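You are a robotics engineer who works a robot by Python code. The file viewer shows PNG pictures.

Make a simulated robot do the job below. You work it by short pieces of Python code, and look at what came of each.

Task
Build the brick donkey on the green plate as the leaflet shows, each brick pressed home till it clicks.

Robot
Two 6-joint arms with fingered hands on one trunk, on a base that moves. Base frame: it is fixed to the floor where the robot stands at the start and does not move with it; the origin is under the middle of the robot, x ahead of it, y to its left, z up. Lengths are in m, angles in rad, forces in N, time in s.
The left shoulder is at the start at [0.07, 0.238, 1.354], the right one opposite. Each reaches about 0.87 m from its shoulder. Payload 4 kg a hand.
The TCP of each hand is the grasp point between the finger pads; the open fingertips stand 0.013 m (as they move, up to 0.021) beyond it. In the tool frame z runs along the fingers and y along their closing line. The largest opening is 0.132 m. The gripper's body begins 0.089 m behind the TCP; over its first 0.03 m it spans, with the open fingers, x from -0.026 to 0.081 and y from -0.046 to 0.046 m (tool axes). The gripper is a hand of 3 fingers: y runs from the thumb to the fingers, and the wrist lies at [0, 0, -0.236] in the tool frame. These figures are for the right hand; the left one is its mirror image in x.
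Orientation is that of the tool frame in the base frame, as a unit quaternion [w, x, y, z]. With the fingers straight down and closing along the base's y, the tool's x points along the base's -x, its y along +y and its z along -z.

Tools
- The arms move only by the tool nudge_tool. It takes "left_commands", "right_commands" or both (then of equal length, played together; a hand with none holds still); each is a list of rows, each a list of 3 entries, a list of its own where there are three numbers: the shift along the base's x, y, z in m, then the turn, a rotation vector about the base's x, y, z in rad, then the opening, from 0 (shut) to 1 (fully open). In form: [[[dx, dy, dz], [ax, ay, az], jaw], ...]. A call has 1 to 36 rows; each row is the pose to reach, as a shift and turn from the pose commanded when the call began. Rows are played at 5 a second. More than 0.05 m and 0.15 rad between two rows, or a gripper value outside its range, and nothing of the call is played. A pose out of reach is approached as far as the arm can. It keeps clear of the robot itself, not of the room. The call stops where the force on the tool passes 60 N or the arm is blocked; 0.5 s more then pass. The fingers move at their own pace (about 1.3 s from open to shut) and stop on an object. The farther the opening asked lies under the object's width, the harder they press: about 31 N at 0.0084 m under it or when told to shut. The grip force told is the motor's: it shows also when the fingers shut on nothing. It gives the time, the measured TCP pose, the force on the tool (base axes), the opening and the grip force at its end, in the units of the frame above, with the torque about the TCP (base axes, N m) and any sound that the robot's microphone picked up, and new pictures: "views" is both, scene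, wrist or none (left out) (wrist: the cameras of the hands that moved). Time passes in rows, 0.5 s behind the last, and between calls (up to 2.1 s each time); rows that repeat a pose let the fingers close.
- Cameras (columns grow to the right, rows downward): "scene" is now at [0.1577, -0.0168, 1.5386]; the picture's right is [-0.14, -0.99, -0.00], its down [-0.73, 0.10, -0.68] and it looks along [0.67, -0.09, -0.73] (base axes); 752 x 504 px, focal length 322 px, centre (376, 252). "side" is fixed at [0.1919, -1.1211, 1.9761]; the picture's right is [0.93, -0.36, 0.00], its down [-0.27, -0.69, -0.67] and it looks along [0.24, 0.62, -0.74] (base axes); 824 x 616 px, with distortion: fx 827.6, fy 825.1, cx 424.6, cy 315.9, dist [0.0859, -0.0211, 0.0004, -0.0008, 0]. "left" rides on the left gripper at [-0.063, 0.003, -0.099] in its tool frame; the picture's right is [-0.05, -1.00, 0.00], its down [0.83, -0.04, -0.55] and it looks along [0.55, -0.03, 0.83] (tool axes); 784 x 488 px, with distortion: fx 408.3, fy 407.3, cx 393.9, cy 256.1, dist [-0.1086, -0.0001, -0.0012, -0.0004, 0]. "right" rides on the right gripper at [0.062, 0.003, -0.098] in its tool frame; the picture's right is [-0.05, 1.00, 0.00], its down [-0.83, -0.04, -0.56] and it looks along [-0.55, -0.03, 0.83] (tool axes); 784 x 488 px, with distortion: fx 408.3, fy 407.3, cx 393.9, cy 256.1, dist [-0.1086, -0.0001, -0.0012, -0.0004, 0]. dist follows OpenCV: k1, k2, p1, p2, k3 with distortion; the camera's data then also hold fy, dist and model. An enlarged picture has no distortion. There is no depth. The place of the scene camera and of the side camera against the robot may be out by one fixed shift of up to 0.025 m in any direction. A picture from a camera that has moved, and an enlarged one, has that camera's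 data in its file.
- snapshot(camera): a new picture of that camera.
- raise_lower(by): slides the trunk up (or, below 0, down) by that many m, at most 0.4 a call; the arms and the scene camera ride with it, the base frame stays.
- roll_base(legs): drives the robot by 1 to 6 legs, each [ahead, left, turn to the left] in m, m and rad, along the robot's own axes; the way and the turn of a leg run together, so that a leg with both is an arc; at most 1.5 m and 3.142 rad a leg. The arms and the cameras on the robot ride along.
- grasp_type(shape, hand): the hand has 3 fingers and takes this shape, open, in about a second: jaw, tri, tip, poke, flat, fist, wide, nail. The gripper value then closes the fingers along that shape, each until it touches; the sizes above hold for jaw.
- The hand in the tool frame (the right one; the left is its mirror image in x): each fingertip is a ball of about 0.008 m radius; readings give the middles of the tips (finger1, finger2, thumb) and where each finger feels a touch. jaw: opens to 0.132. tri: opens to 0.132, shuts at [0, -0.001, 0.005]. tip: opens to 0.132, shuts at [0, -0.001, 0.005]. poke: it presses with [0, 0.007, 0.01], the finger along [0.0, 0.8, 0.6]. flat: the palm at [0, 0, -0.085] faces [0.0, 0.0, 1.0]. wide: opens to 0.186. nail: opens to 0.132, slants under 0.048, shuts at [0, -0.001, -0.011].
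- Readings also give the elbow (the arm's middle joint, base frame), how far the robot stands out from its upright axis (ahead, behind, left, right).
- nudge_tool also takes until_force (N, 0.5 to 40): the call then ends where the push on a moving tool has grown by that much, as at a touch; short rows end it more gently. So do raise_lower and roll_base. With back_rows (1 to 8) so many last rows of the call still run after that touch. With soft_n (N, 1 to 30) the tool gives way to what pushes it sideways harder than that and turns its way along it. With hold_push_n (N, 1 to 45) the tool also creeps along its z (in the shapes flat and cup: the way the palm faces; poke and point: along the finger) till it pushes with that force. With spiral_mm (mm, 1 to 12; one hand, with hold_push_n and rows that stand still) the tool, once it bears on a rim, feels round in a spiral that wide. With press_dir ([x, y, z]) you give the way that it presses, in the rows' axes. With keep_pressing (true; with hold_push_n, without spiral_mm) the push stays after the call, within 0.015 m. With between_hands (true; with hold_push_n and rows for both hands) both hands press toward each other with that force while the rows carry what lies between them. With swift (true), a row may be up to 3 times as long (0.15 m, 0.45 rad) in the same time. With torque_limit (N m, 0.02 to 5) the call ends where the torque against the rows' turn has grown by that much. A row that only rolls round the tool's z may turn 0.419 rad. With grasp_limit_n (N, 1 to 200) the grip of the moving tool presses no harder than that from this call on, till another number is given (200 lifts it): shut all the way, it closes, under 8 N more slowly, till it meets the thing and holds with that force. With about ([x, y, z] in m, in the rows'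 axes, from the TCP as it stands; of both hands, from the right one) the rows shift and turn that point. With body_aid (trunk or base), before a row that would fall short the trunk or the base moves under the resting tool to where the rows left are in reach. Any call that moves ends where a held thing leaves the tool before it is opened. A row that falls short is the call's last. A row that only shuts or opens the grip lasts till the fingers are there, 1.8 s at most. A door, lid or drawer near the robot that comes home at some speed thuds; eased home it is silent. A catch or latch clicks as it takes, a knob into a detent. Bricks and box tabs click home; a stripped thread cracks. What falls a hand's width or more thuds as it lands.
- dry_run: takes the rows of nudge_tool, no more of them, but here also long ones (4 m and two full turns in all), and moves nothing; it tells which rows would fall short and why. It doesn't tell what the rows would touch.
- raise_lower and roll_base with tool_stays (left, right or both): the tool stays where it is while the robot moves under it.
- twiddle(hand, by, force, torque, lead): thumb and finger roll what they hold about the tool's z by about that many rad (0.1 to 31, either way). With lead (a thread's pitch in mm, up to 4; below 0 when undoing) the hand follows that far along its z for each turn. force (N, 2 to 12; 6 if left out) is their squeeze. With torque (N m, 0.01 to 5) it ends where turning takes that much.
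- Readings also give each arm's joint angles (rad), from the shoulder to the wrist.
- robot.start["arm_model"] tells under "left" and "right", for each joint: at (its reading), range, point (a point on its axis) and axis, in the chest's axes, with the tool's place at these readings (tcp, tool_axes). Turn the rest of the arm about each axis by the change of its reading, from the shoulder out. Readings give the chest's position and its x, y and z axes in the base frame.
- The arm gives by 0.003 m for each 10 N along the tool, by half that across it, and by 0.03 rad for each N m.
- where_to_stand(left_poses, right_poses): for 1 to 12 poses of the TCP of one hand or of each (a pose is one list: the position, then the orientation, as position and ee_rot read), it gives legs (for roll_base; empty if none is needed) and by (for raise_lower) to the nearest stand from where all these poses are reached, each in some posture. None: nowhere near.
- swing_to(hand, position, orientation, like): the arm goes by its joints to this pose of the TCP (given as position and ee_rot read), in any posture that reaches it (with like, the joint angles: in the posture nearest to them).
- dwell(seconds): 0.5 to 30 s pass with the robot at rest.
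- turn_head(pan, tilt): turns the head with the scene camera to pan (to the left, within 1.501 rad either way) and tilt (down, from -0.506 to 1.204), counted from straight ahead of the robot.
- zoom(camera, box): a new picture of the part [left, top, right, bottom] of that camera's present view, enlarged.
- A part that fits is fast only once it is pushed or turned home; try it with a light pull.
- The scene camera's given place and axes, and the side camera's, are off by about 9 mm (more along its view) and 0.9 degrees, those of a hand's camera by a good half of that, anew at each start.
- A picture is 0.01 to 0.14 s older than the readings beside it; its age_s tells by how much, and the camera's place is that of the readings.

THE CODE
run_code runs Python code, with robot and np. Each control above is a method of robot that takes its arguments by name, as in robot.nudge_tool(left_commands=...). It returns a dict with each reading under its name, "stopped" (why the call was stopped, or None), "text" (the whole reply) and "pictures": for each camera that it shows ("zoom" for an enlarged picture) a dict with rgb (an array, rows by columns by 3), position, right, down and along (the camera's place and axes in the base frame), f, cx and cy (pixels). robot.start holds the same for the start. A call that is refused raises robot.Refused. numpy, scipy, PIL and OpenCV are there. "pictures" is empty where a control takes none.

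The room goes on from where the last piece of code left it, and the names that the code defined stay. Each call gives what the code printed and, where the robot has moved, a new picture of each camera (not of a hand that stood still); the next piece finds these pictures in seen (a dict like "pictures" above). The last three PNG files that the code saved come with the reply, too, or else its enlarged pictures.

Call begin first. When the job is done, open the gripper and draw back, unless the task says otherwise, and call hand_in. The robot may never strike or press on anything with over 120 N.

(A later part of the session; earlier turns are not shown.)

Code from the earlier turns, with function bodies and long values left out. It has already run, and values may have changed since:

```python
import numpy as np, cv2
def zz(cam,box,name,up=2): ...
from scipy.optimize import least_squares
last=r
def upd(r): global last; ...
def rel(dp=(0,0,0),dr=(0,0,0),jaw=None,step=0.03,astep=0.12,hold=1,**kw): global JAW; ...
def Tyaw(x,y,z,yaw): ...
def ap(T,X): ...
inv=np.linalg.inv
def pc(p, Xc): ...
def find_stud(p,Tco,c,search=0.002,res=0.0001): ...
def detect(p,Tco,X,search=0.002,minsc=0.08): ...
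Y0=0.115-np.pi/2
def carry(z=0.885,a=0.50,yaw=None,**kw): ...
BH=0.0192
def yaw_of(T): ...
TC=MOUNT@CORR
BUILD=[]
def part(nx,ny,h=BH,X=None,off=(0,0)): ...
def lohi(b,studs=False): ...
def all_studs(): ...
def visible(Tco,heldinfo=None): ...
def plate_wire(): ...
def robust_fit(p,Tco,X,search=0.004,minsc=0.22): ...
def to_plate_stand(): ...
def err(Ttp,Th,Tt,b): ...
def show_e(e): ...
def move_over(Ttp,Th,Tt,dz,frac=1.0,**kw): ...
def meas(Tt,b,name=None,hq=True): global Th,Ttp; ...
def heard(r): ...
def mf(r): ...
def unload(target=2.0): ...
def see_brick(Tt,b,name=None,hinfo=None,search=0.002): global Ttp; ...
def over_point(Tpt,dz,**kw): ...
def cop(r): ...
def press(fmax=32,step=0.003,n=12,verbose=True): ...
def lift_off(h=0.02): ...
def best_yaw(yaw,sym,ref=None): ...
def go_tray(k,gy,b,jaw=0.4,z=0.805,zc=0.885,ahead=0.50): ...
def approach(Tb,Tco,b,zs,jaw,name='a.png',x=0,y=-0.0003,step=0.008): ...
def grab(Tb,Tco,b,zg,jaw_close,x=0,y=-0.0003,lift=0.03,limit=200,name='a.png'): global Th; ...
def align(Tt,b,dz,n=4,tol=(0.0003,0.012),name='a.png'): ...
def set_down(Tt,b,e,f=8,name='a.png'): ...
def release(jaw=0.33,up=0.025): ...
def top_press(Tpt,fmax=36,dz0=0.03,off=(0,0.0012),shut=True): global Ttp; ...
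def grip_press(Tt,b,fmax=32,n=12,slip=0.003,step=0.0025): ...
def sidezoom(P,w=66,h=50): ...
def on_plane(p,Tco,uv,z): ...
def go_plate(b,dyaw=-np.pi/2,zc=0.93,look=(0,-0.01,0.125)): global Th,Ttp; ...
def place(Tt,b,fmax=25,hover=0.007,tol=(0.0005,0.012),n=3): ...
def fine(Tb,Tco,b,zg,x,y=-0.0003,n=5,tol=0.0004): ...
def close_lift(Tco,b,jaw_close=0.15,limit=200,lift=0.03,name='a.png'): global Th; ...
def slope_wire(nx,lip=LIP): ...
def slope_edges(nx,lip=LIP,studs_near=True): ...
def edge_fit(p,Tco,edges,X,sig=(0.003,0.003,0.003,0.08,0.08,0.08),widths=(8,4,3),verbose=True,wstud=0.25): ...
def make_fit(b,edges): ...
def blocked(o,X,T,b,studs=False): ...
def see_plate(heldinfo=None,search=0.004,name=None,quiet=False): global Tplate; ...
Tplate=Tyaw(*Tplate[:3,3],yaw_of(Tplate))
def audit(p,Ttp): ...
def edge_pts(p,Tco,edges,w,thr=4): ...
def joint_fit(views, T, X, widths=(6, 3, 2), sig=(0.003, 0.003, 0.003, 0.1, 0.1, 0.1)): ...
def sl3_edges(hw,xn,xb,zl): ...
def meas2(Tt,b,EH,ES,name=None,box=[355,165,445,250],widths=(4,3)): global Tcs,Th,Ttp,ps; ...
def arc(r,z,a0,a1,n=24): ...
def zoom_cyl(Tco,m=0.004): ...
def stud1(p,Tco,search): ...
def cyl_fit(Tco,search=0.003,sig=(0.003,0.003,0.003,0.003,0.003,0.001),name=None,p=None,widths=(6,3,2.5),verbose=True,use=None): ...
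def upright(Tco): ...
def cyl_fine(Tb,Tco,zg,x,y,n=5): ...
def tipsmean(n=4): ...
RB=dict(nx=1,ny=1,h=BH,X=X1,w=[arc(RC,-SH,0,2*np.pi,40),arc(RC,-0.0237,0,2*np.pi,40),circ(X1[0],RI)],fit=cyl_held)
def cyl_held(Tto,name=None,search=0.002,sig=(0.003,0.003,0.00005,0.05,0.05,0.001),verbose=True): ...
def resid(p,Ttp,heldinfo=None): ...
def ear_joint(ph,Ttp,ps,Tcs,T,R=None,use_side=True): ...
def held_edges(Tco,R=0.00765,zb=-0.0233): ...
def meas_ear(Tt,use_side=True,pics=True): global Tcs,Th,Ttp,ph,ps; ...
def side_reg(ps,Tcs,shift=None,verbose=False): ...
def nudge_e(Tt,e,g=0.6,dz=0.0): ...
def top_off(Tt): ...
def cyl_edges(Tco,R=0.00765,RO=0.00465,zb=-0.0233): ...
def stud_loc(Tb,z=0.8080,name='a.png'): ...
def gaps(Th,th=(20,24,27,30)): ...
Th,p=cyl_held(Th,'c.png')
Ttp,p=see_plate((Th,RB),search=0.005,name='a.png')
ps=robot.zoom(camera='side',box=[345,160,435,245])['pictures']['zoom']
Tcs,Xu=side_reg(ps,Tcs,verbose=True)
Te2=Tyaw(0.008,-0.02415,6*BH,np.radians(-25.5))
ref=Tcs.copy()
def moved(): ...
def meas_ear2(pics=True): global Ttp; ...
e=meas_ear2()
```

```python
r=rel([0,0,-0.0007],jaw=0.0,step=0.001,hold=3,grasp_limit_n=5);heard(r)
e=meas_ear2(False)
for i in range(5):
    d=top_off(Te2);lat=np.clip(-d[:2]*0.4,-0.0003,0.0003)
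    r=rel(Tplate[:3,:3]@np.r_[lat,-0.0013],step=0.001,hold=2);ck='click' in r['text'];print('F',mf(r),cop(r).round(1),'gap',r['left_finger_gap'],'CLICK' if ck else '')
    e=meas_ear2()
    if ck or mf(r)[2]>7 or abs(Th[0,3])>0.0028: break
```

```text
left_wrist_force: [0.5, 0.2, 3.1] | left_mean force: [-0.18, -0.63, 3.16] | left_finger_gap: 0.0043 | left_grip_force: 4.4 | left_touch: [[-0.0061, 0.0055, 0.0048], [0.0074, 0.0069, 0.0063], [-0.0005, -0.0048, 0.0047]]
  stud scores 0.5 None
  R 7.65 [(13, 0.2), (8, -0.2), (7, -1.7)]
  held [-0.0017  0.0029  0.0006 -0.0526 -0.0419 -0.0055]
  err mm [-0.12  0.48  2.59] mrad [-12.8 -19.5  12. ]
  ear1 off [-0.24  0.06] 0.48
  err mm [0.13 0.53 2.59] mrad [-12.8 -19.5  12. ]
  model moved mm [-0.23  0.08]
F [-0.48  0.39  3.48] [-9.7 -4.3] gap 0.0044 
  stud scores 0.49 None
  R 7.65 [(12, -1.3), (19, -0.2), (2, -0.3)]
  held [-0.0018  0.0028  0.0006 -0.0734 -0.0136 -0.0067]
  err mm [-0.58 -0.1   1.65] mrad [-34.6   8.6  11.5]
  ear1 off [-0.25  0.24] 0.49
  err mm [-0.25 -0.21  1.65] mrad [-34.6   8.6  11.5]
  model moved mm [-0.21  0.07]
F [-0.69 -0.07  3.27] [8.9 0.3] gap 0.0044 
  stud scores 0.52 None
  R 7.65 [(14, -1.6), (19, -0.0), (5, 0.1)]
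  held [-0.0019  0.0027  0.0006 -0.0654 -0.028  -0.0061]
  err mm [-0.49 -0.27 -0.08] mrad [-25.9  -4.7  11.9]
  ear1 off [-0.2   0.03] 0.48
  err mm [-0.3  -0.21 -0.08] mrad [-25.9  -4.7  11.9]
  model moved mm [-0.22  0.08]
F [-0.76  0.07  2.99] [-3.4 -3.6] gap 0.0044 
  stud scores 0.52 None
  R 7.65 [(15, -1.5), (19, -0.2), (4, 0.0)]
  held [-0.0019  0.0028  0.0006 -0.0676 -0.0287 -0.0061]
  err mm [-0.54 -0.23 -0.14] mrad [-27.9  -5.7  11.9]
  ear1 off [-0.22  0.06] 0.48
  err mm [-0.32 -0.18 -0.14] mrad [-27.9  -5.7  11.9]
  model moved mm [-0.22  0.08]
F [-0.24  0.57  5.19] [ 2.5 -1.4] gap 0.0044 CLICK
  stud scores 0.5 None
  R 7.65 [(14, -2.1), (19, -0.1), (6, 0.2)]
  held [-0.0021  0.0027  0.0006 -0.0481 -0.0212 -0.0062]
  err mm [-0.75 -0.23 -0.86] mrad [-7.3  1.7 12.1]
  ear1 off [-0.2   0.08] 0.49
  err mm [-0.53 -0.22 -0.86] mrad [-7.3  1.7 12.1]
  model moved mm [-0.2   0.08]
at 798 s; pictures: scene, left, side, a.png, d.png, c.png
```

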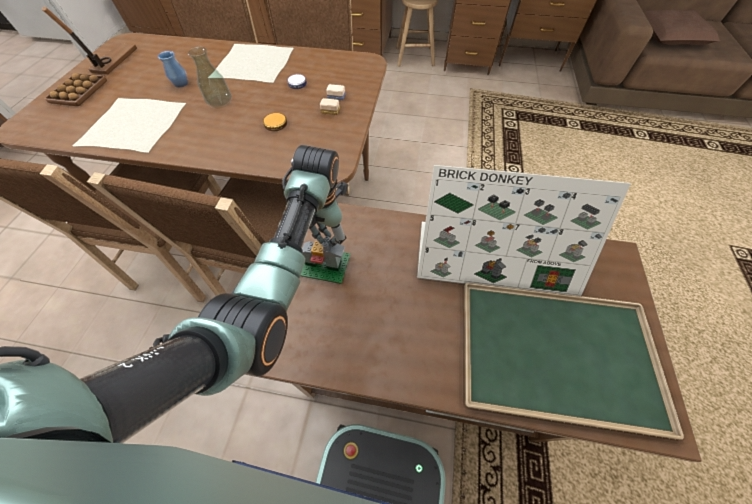

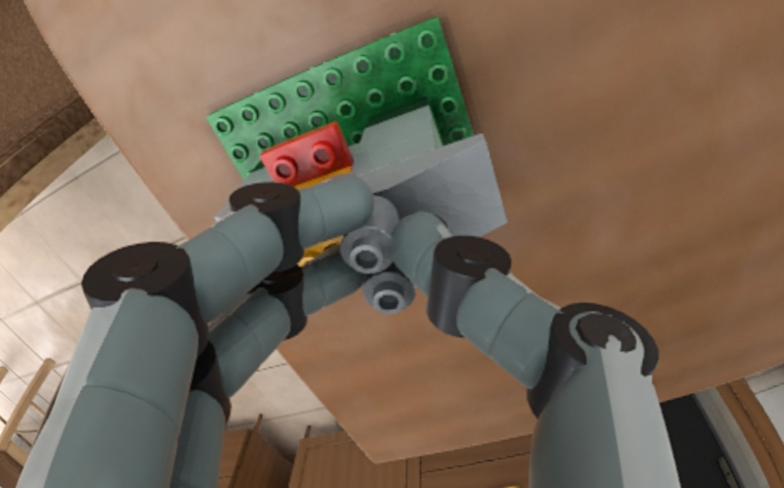

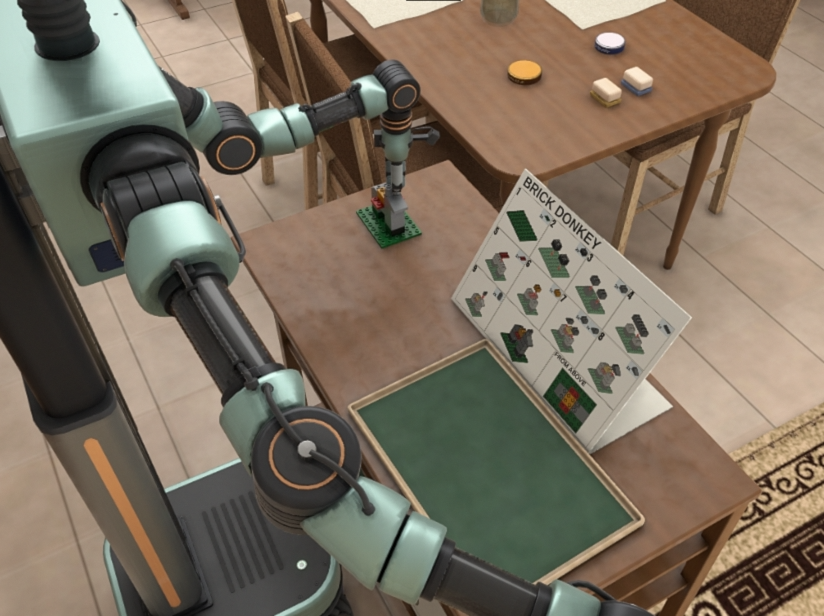

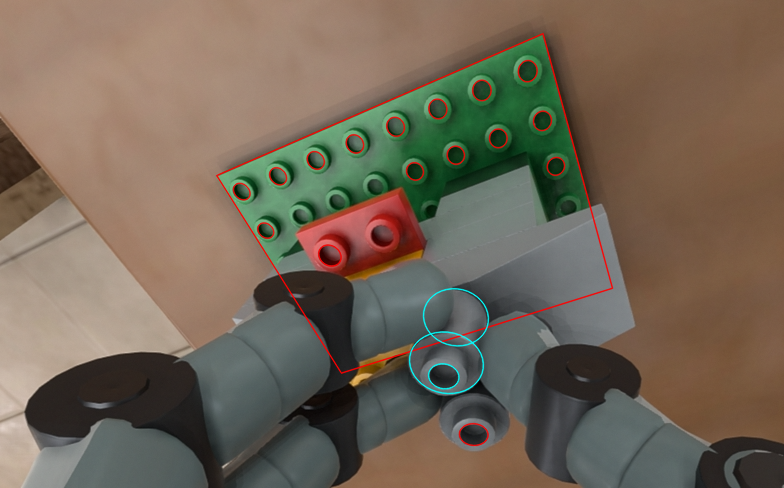

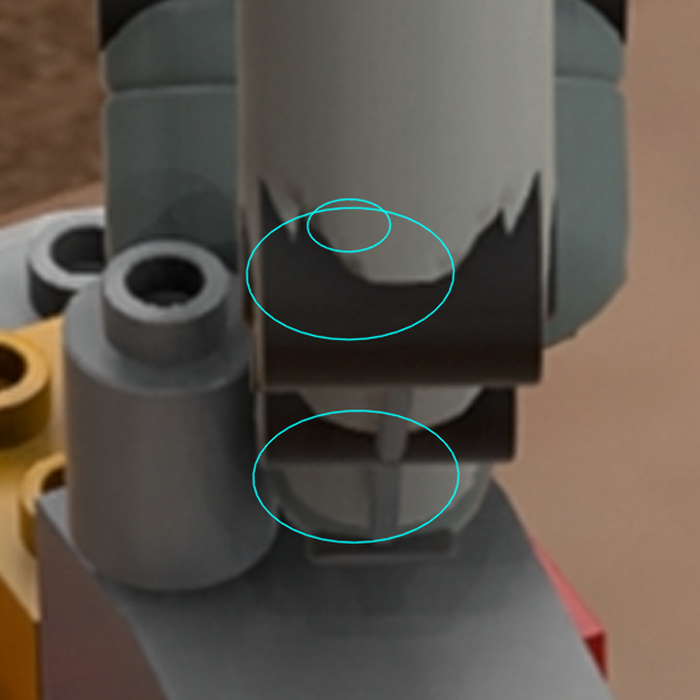

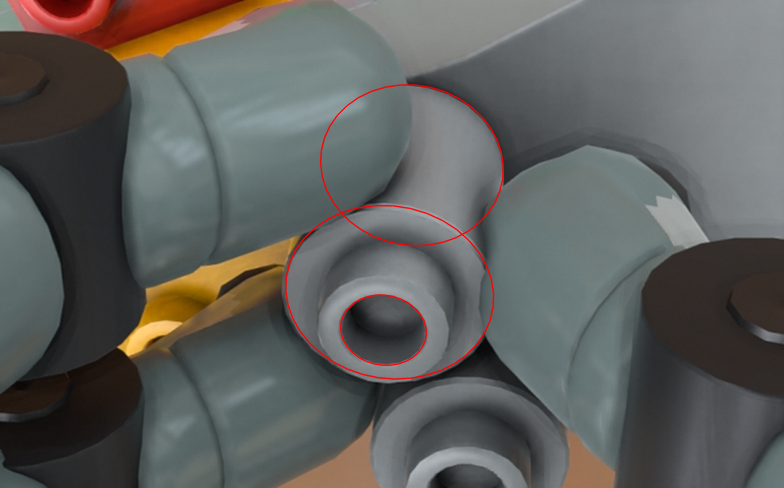

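```python
release(jaw=0.27,up=0.045)
BUILD.append(dict(RB,T=Tyaw(0.008,-0.02415,6*BH,0),name='ear2'))
r=rel(jaw=0.6,hold=4,grasp_limit_n=200)
Ttp,p=see_plate(None,name='a.png');audit(p,Ttp)
zz('side',[355,160,445,250],'b.png',1)
```

```text
unloaded [-0.15  0.16  0.62]
   left_wrist_force: [-1.1, -0.2, 0.1] | left_mean force: [-0.06, -0.04, 0.13] | left_finger_gap: 0.0345 | left_grip_force: 0.1
plate 23 / 23 res 0.16 [ 0.6139  0.1636  0.788  -0.0026  0.0014  0.1162]
red stud height error mm [np.float64(-0.22), np.float64(-0.23)]
yellow stud height error mm [np.float64(0.16), np.float64(0.12)]
tail stud height error mm [np.float64(0.12), np.float64(0.19)]
ear1 stud height error mm [np.float64(0.0)]
ear2 stud height error mm [np.float64(-0.11)]
6.82 times; it has an f, cx and cy of its own
at 805 s; pictures: scene, left, side, a.png, b.png
```

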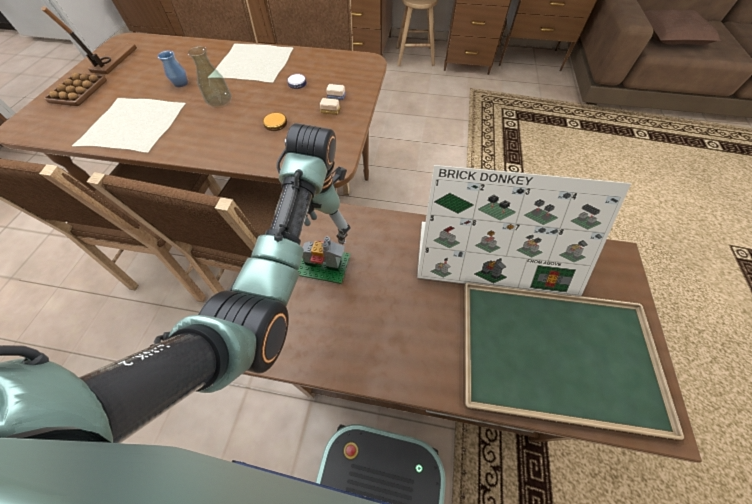

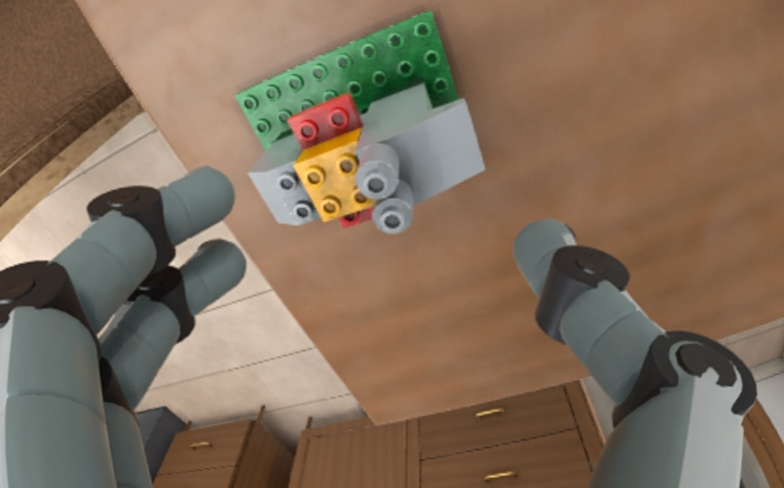

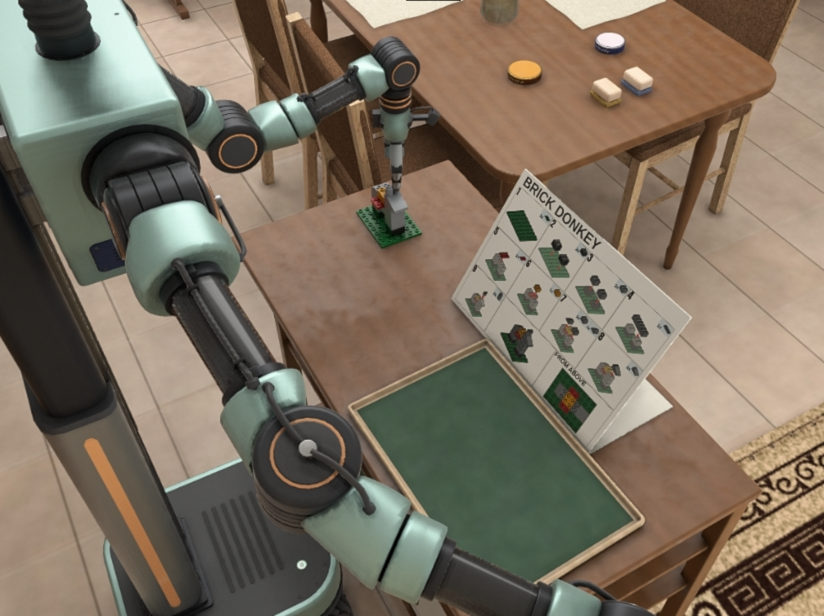

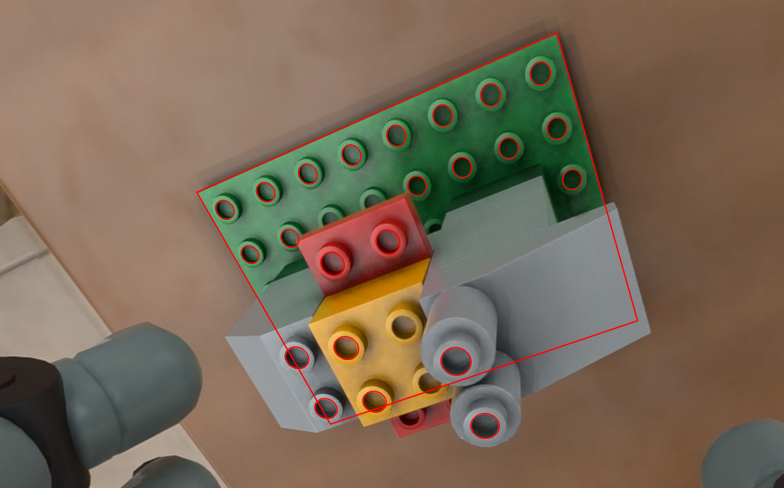

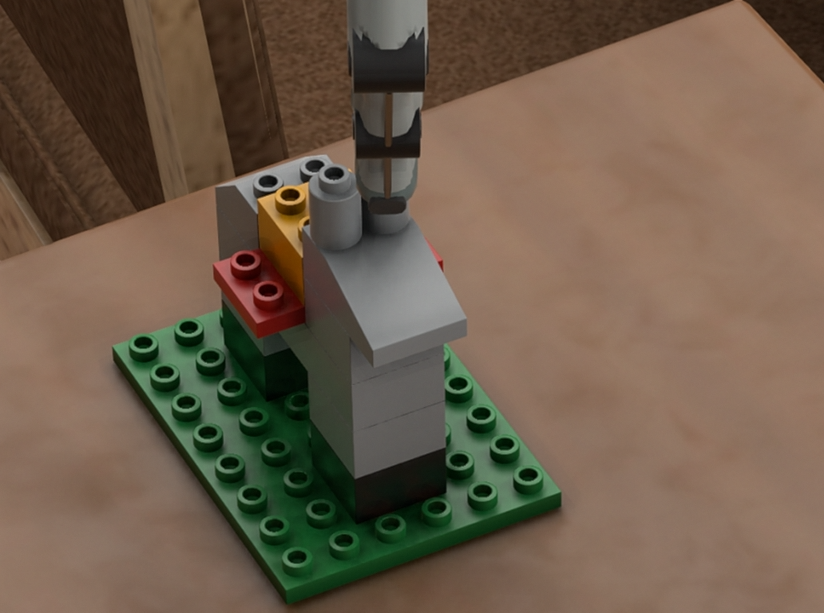

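```python
rel([0,0,0.04],step=0.02,jaw=1.0)
r=carry(1.0,a=0.40,yaw=Y0,step=0.025,hold=2)
print(last['left_position'],last['left_finger_gap'],last['left_joint angles'])
upd(robot.dwell(seconds=3));print([l for l in last['text'].split('\n') if 'heard' in l])
zz('side',[355,160,445,250],'a.png',1)
zz('scene',[420,235,600,310],'b.png',1.6)
zz('scene',[285,225,365,290],'c.png',1)
```

```text
[0.5913, 0.1385, 0.9889] 0.132 [0.438, -0.005, 0.0, 1.58, -0.044, -2.011, 0.911]
[]
6.82 times; it has an f, cx and cy of its own
4.18 times; it has an f, cx and cy of its own
7.75 times; it has an f, cx and cy of its own
at 810 s; pictures: scene, left, side, a.png, b.png, c.png
```

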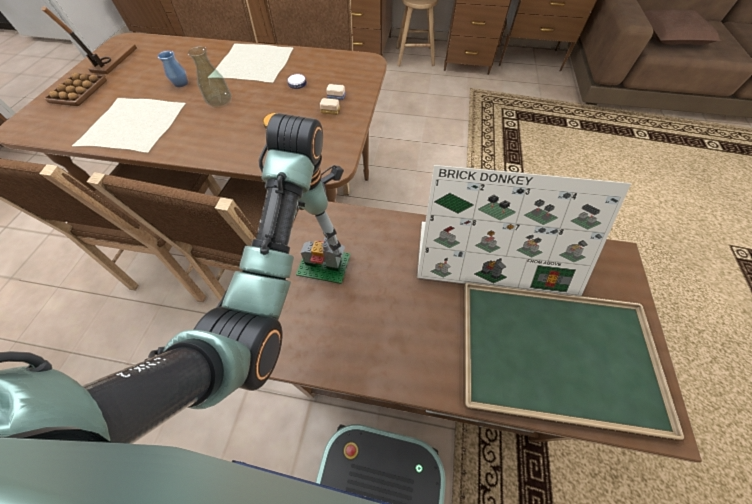

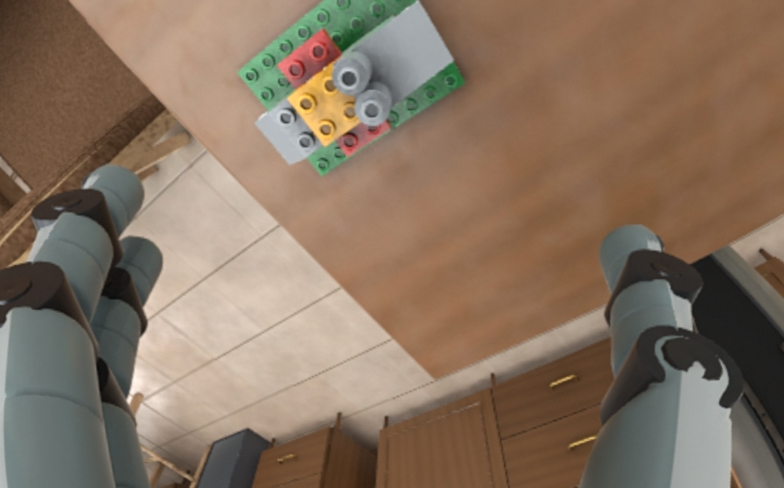

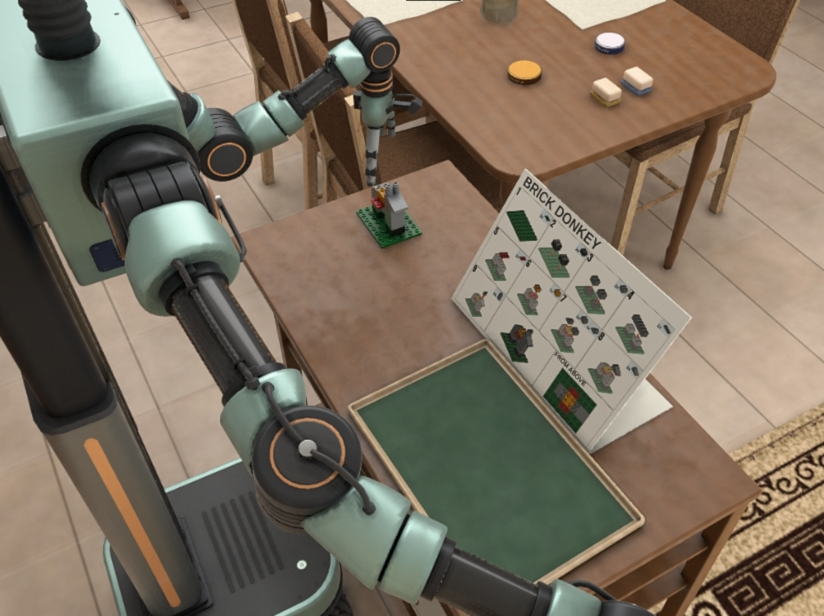

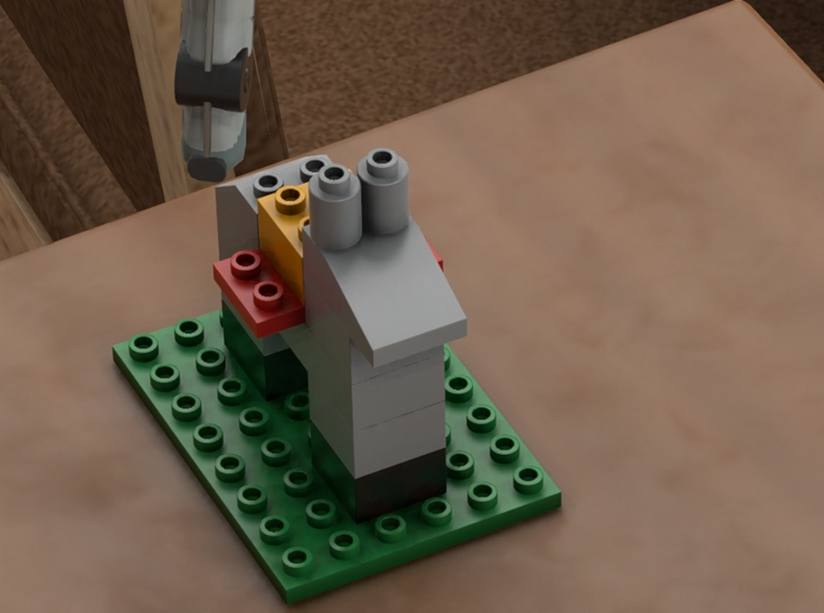

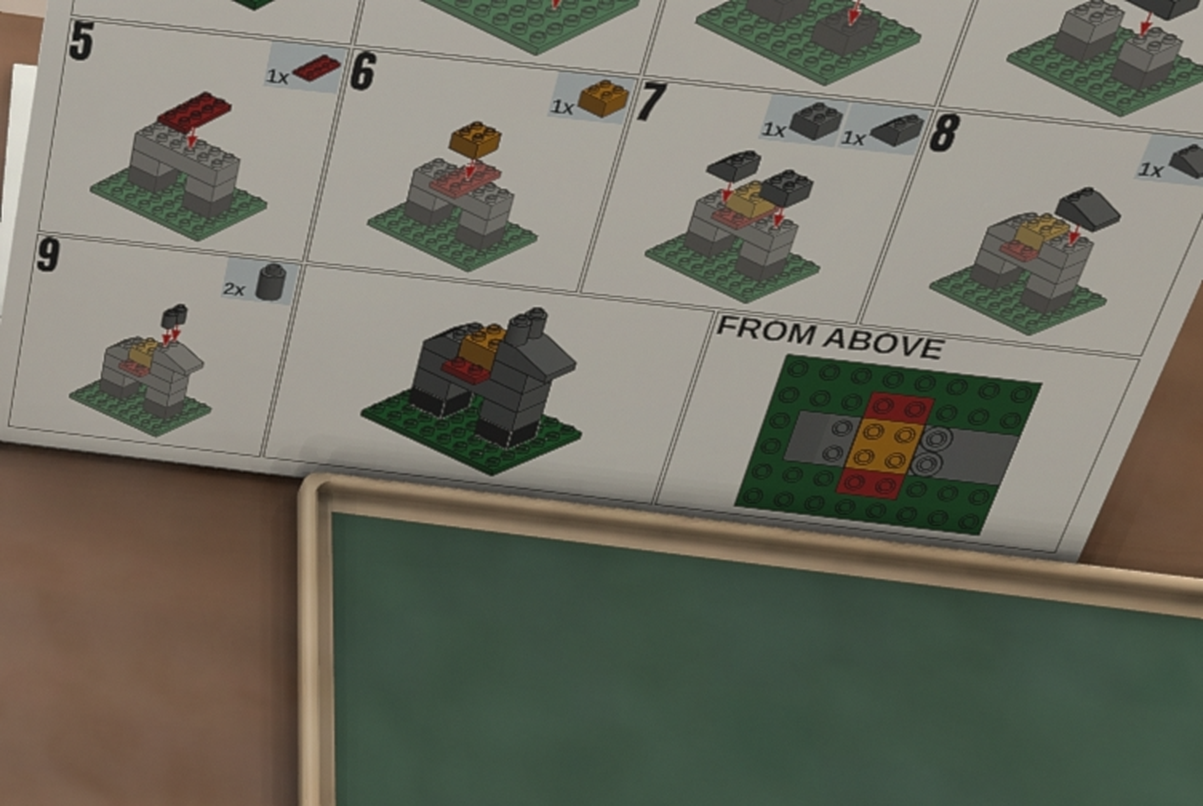

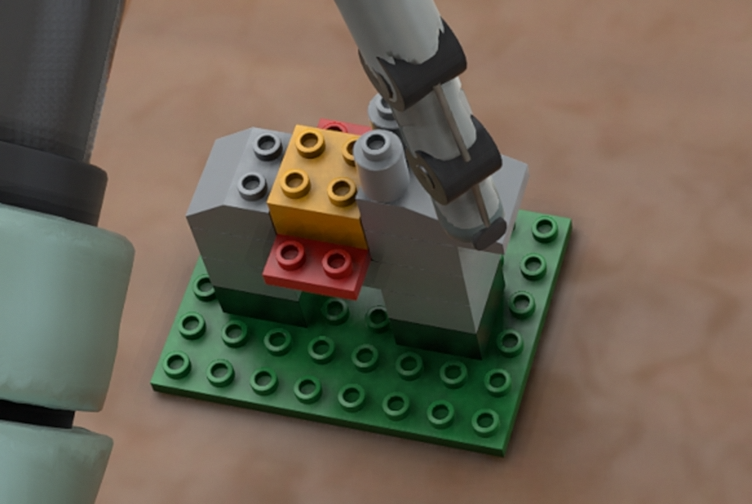

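```python
r=upd(robot.raise_lower(by=0.08));print(r['stopped'],r['left_position'])
r=upd(robot.roll_base(legs=[[-0.15,0,0]]));print(r['stopped'],r['left_position'],[l for l in r['text'].split('\n') if 'heard' in l])
upd(robot.dwell(seconds=2))
ps=zz('side',[345,160,435,245],'a.png',1)
Tcs,Xu=side_reg(ps,Tcs,verbose=True)
X=np.vstack([ap(b['T'],b['X']) for b in BUILD if b['name'] in('ear1','ear2')]);idx,uv,sc=detect(ps,Tcs,X,0.002,0.2);print('ear stud residual mm',((pc(ps,ap(Tcs,X[idx]))-uv)/3.3).round(2))
print('plate from first place',np.hypot(*(Tplate[:2,3]-[0.6176,0.1882])).round(3))
```

```text
None [0.5914, 0.1388, 1.0681]
None [0.4384, 0.124, 1.0699] []
7.22 times; it has an f, cx and cy of its own
side 29 0.09894595715987624
ear stud residual mm [[ 0.03  0.08]
 [-0.07 -0.06]]
plate from first place 0.025
at 816 s; pictures: scene, right, left, side, a.png
```

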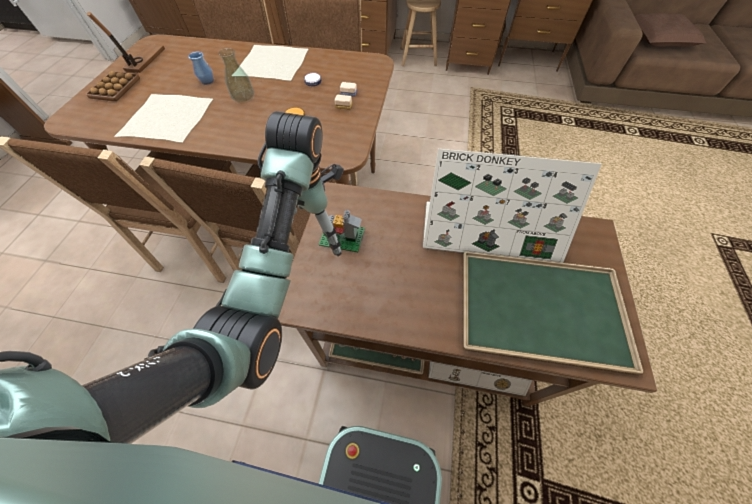

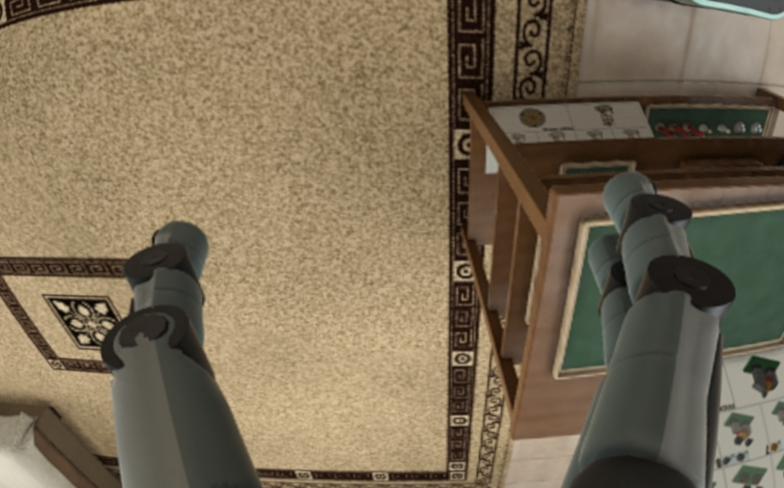

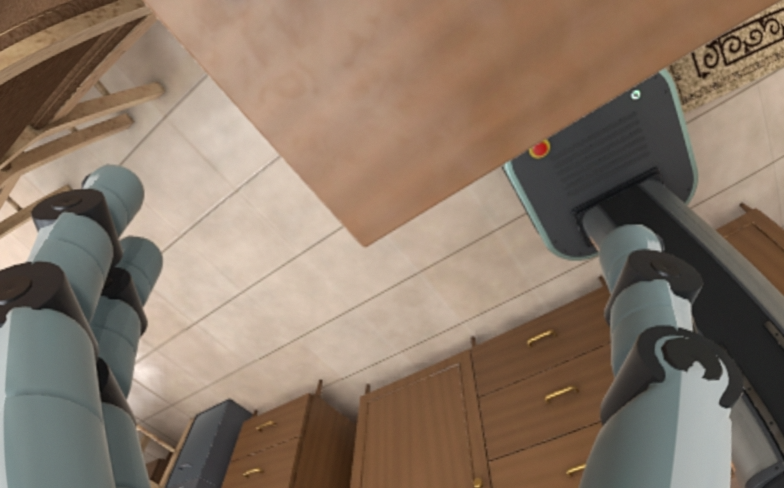

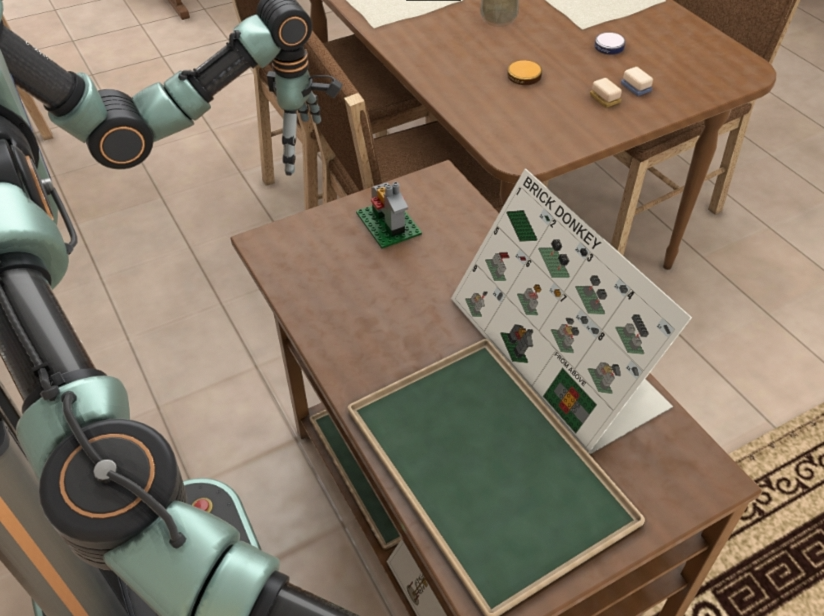

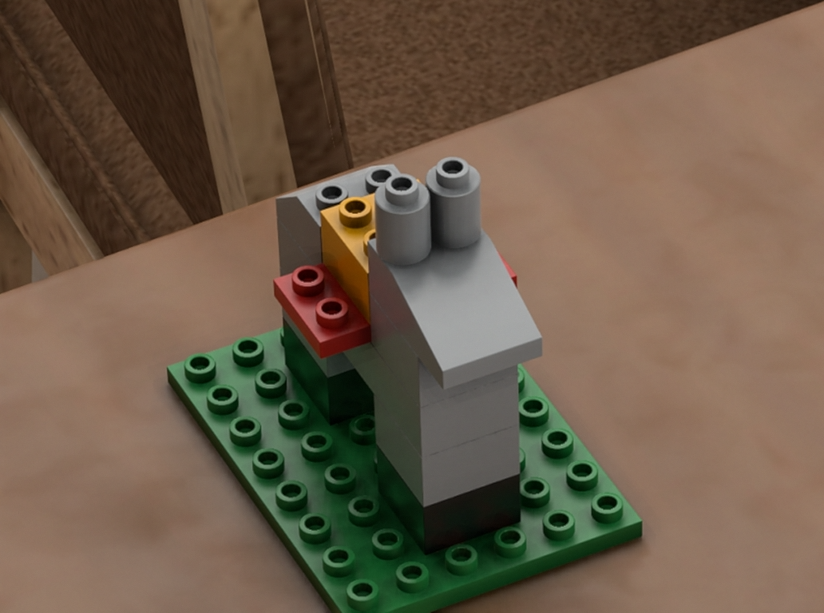

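Request:
hand_in()

```text
Handed in.
```

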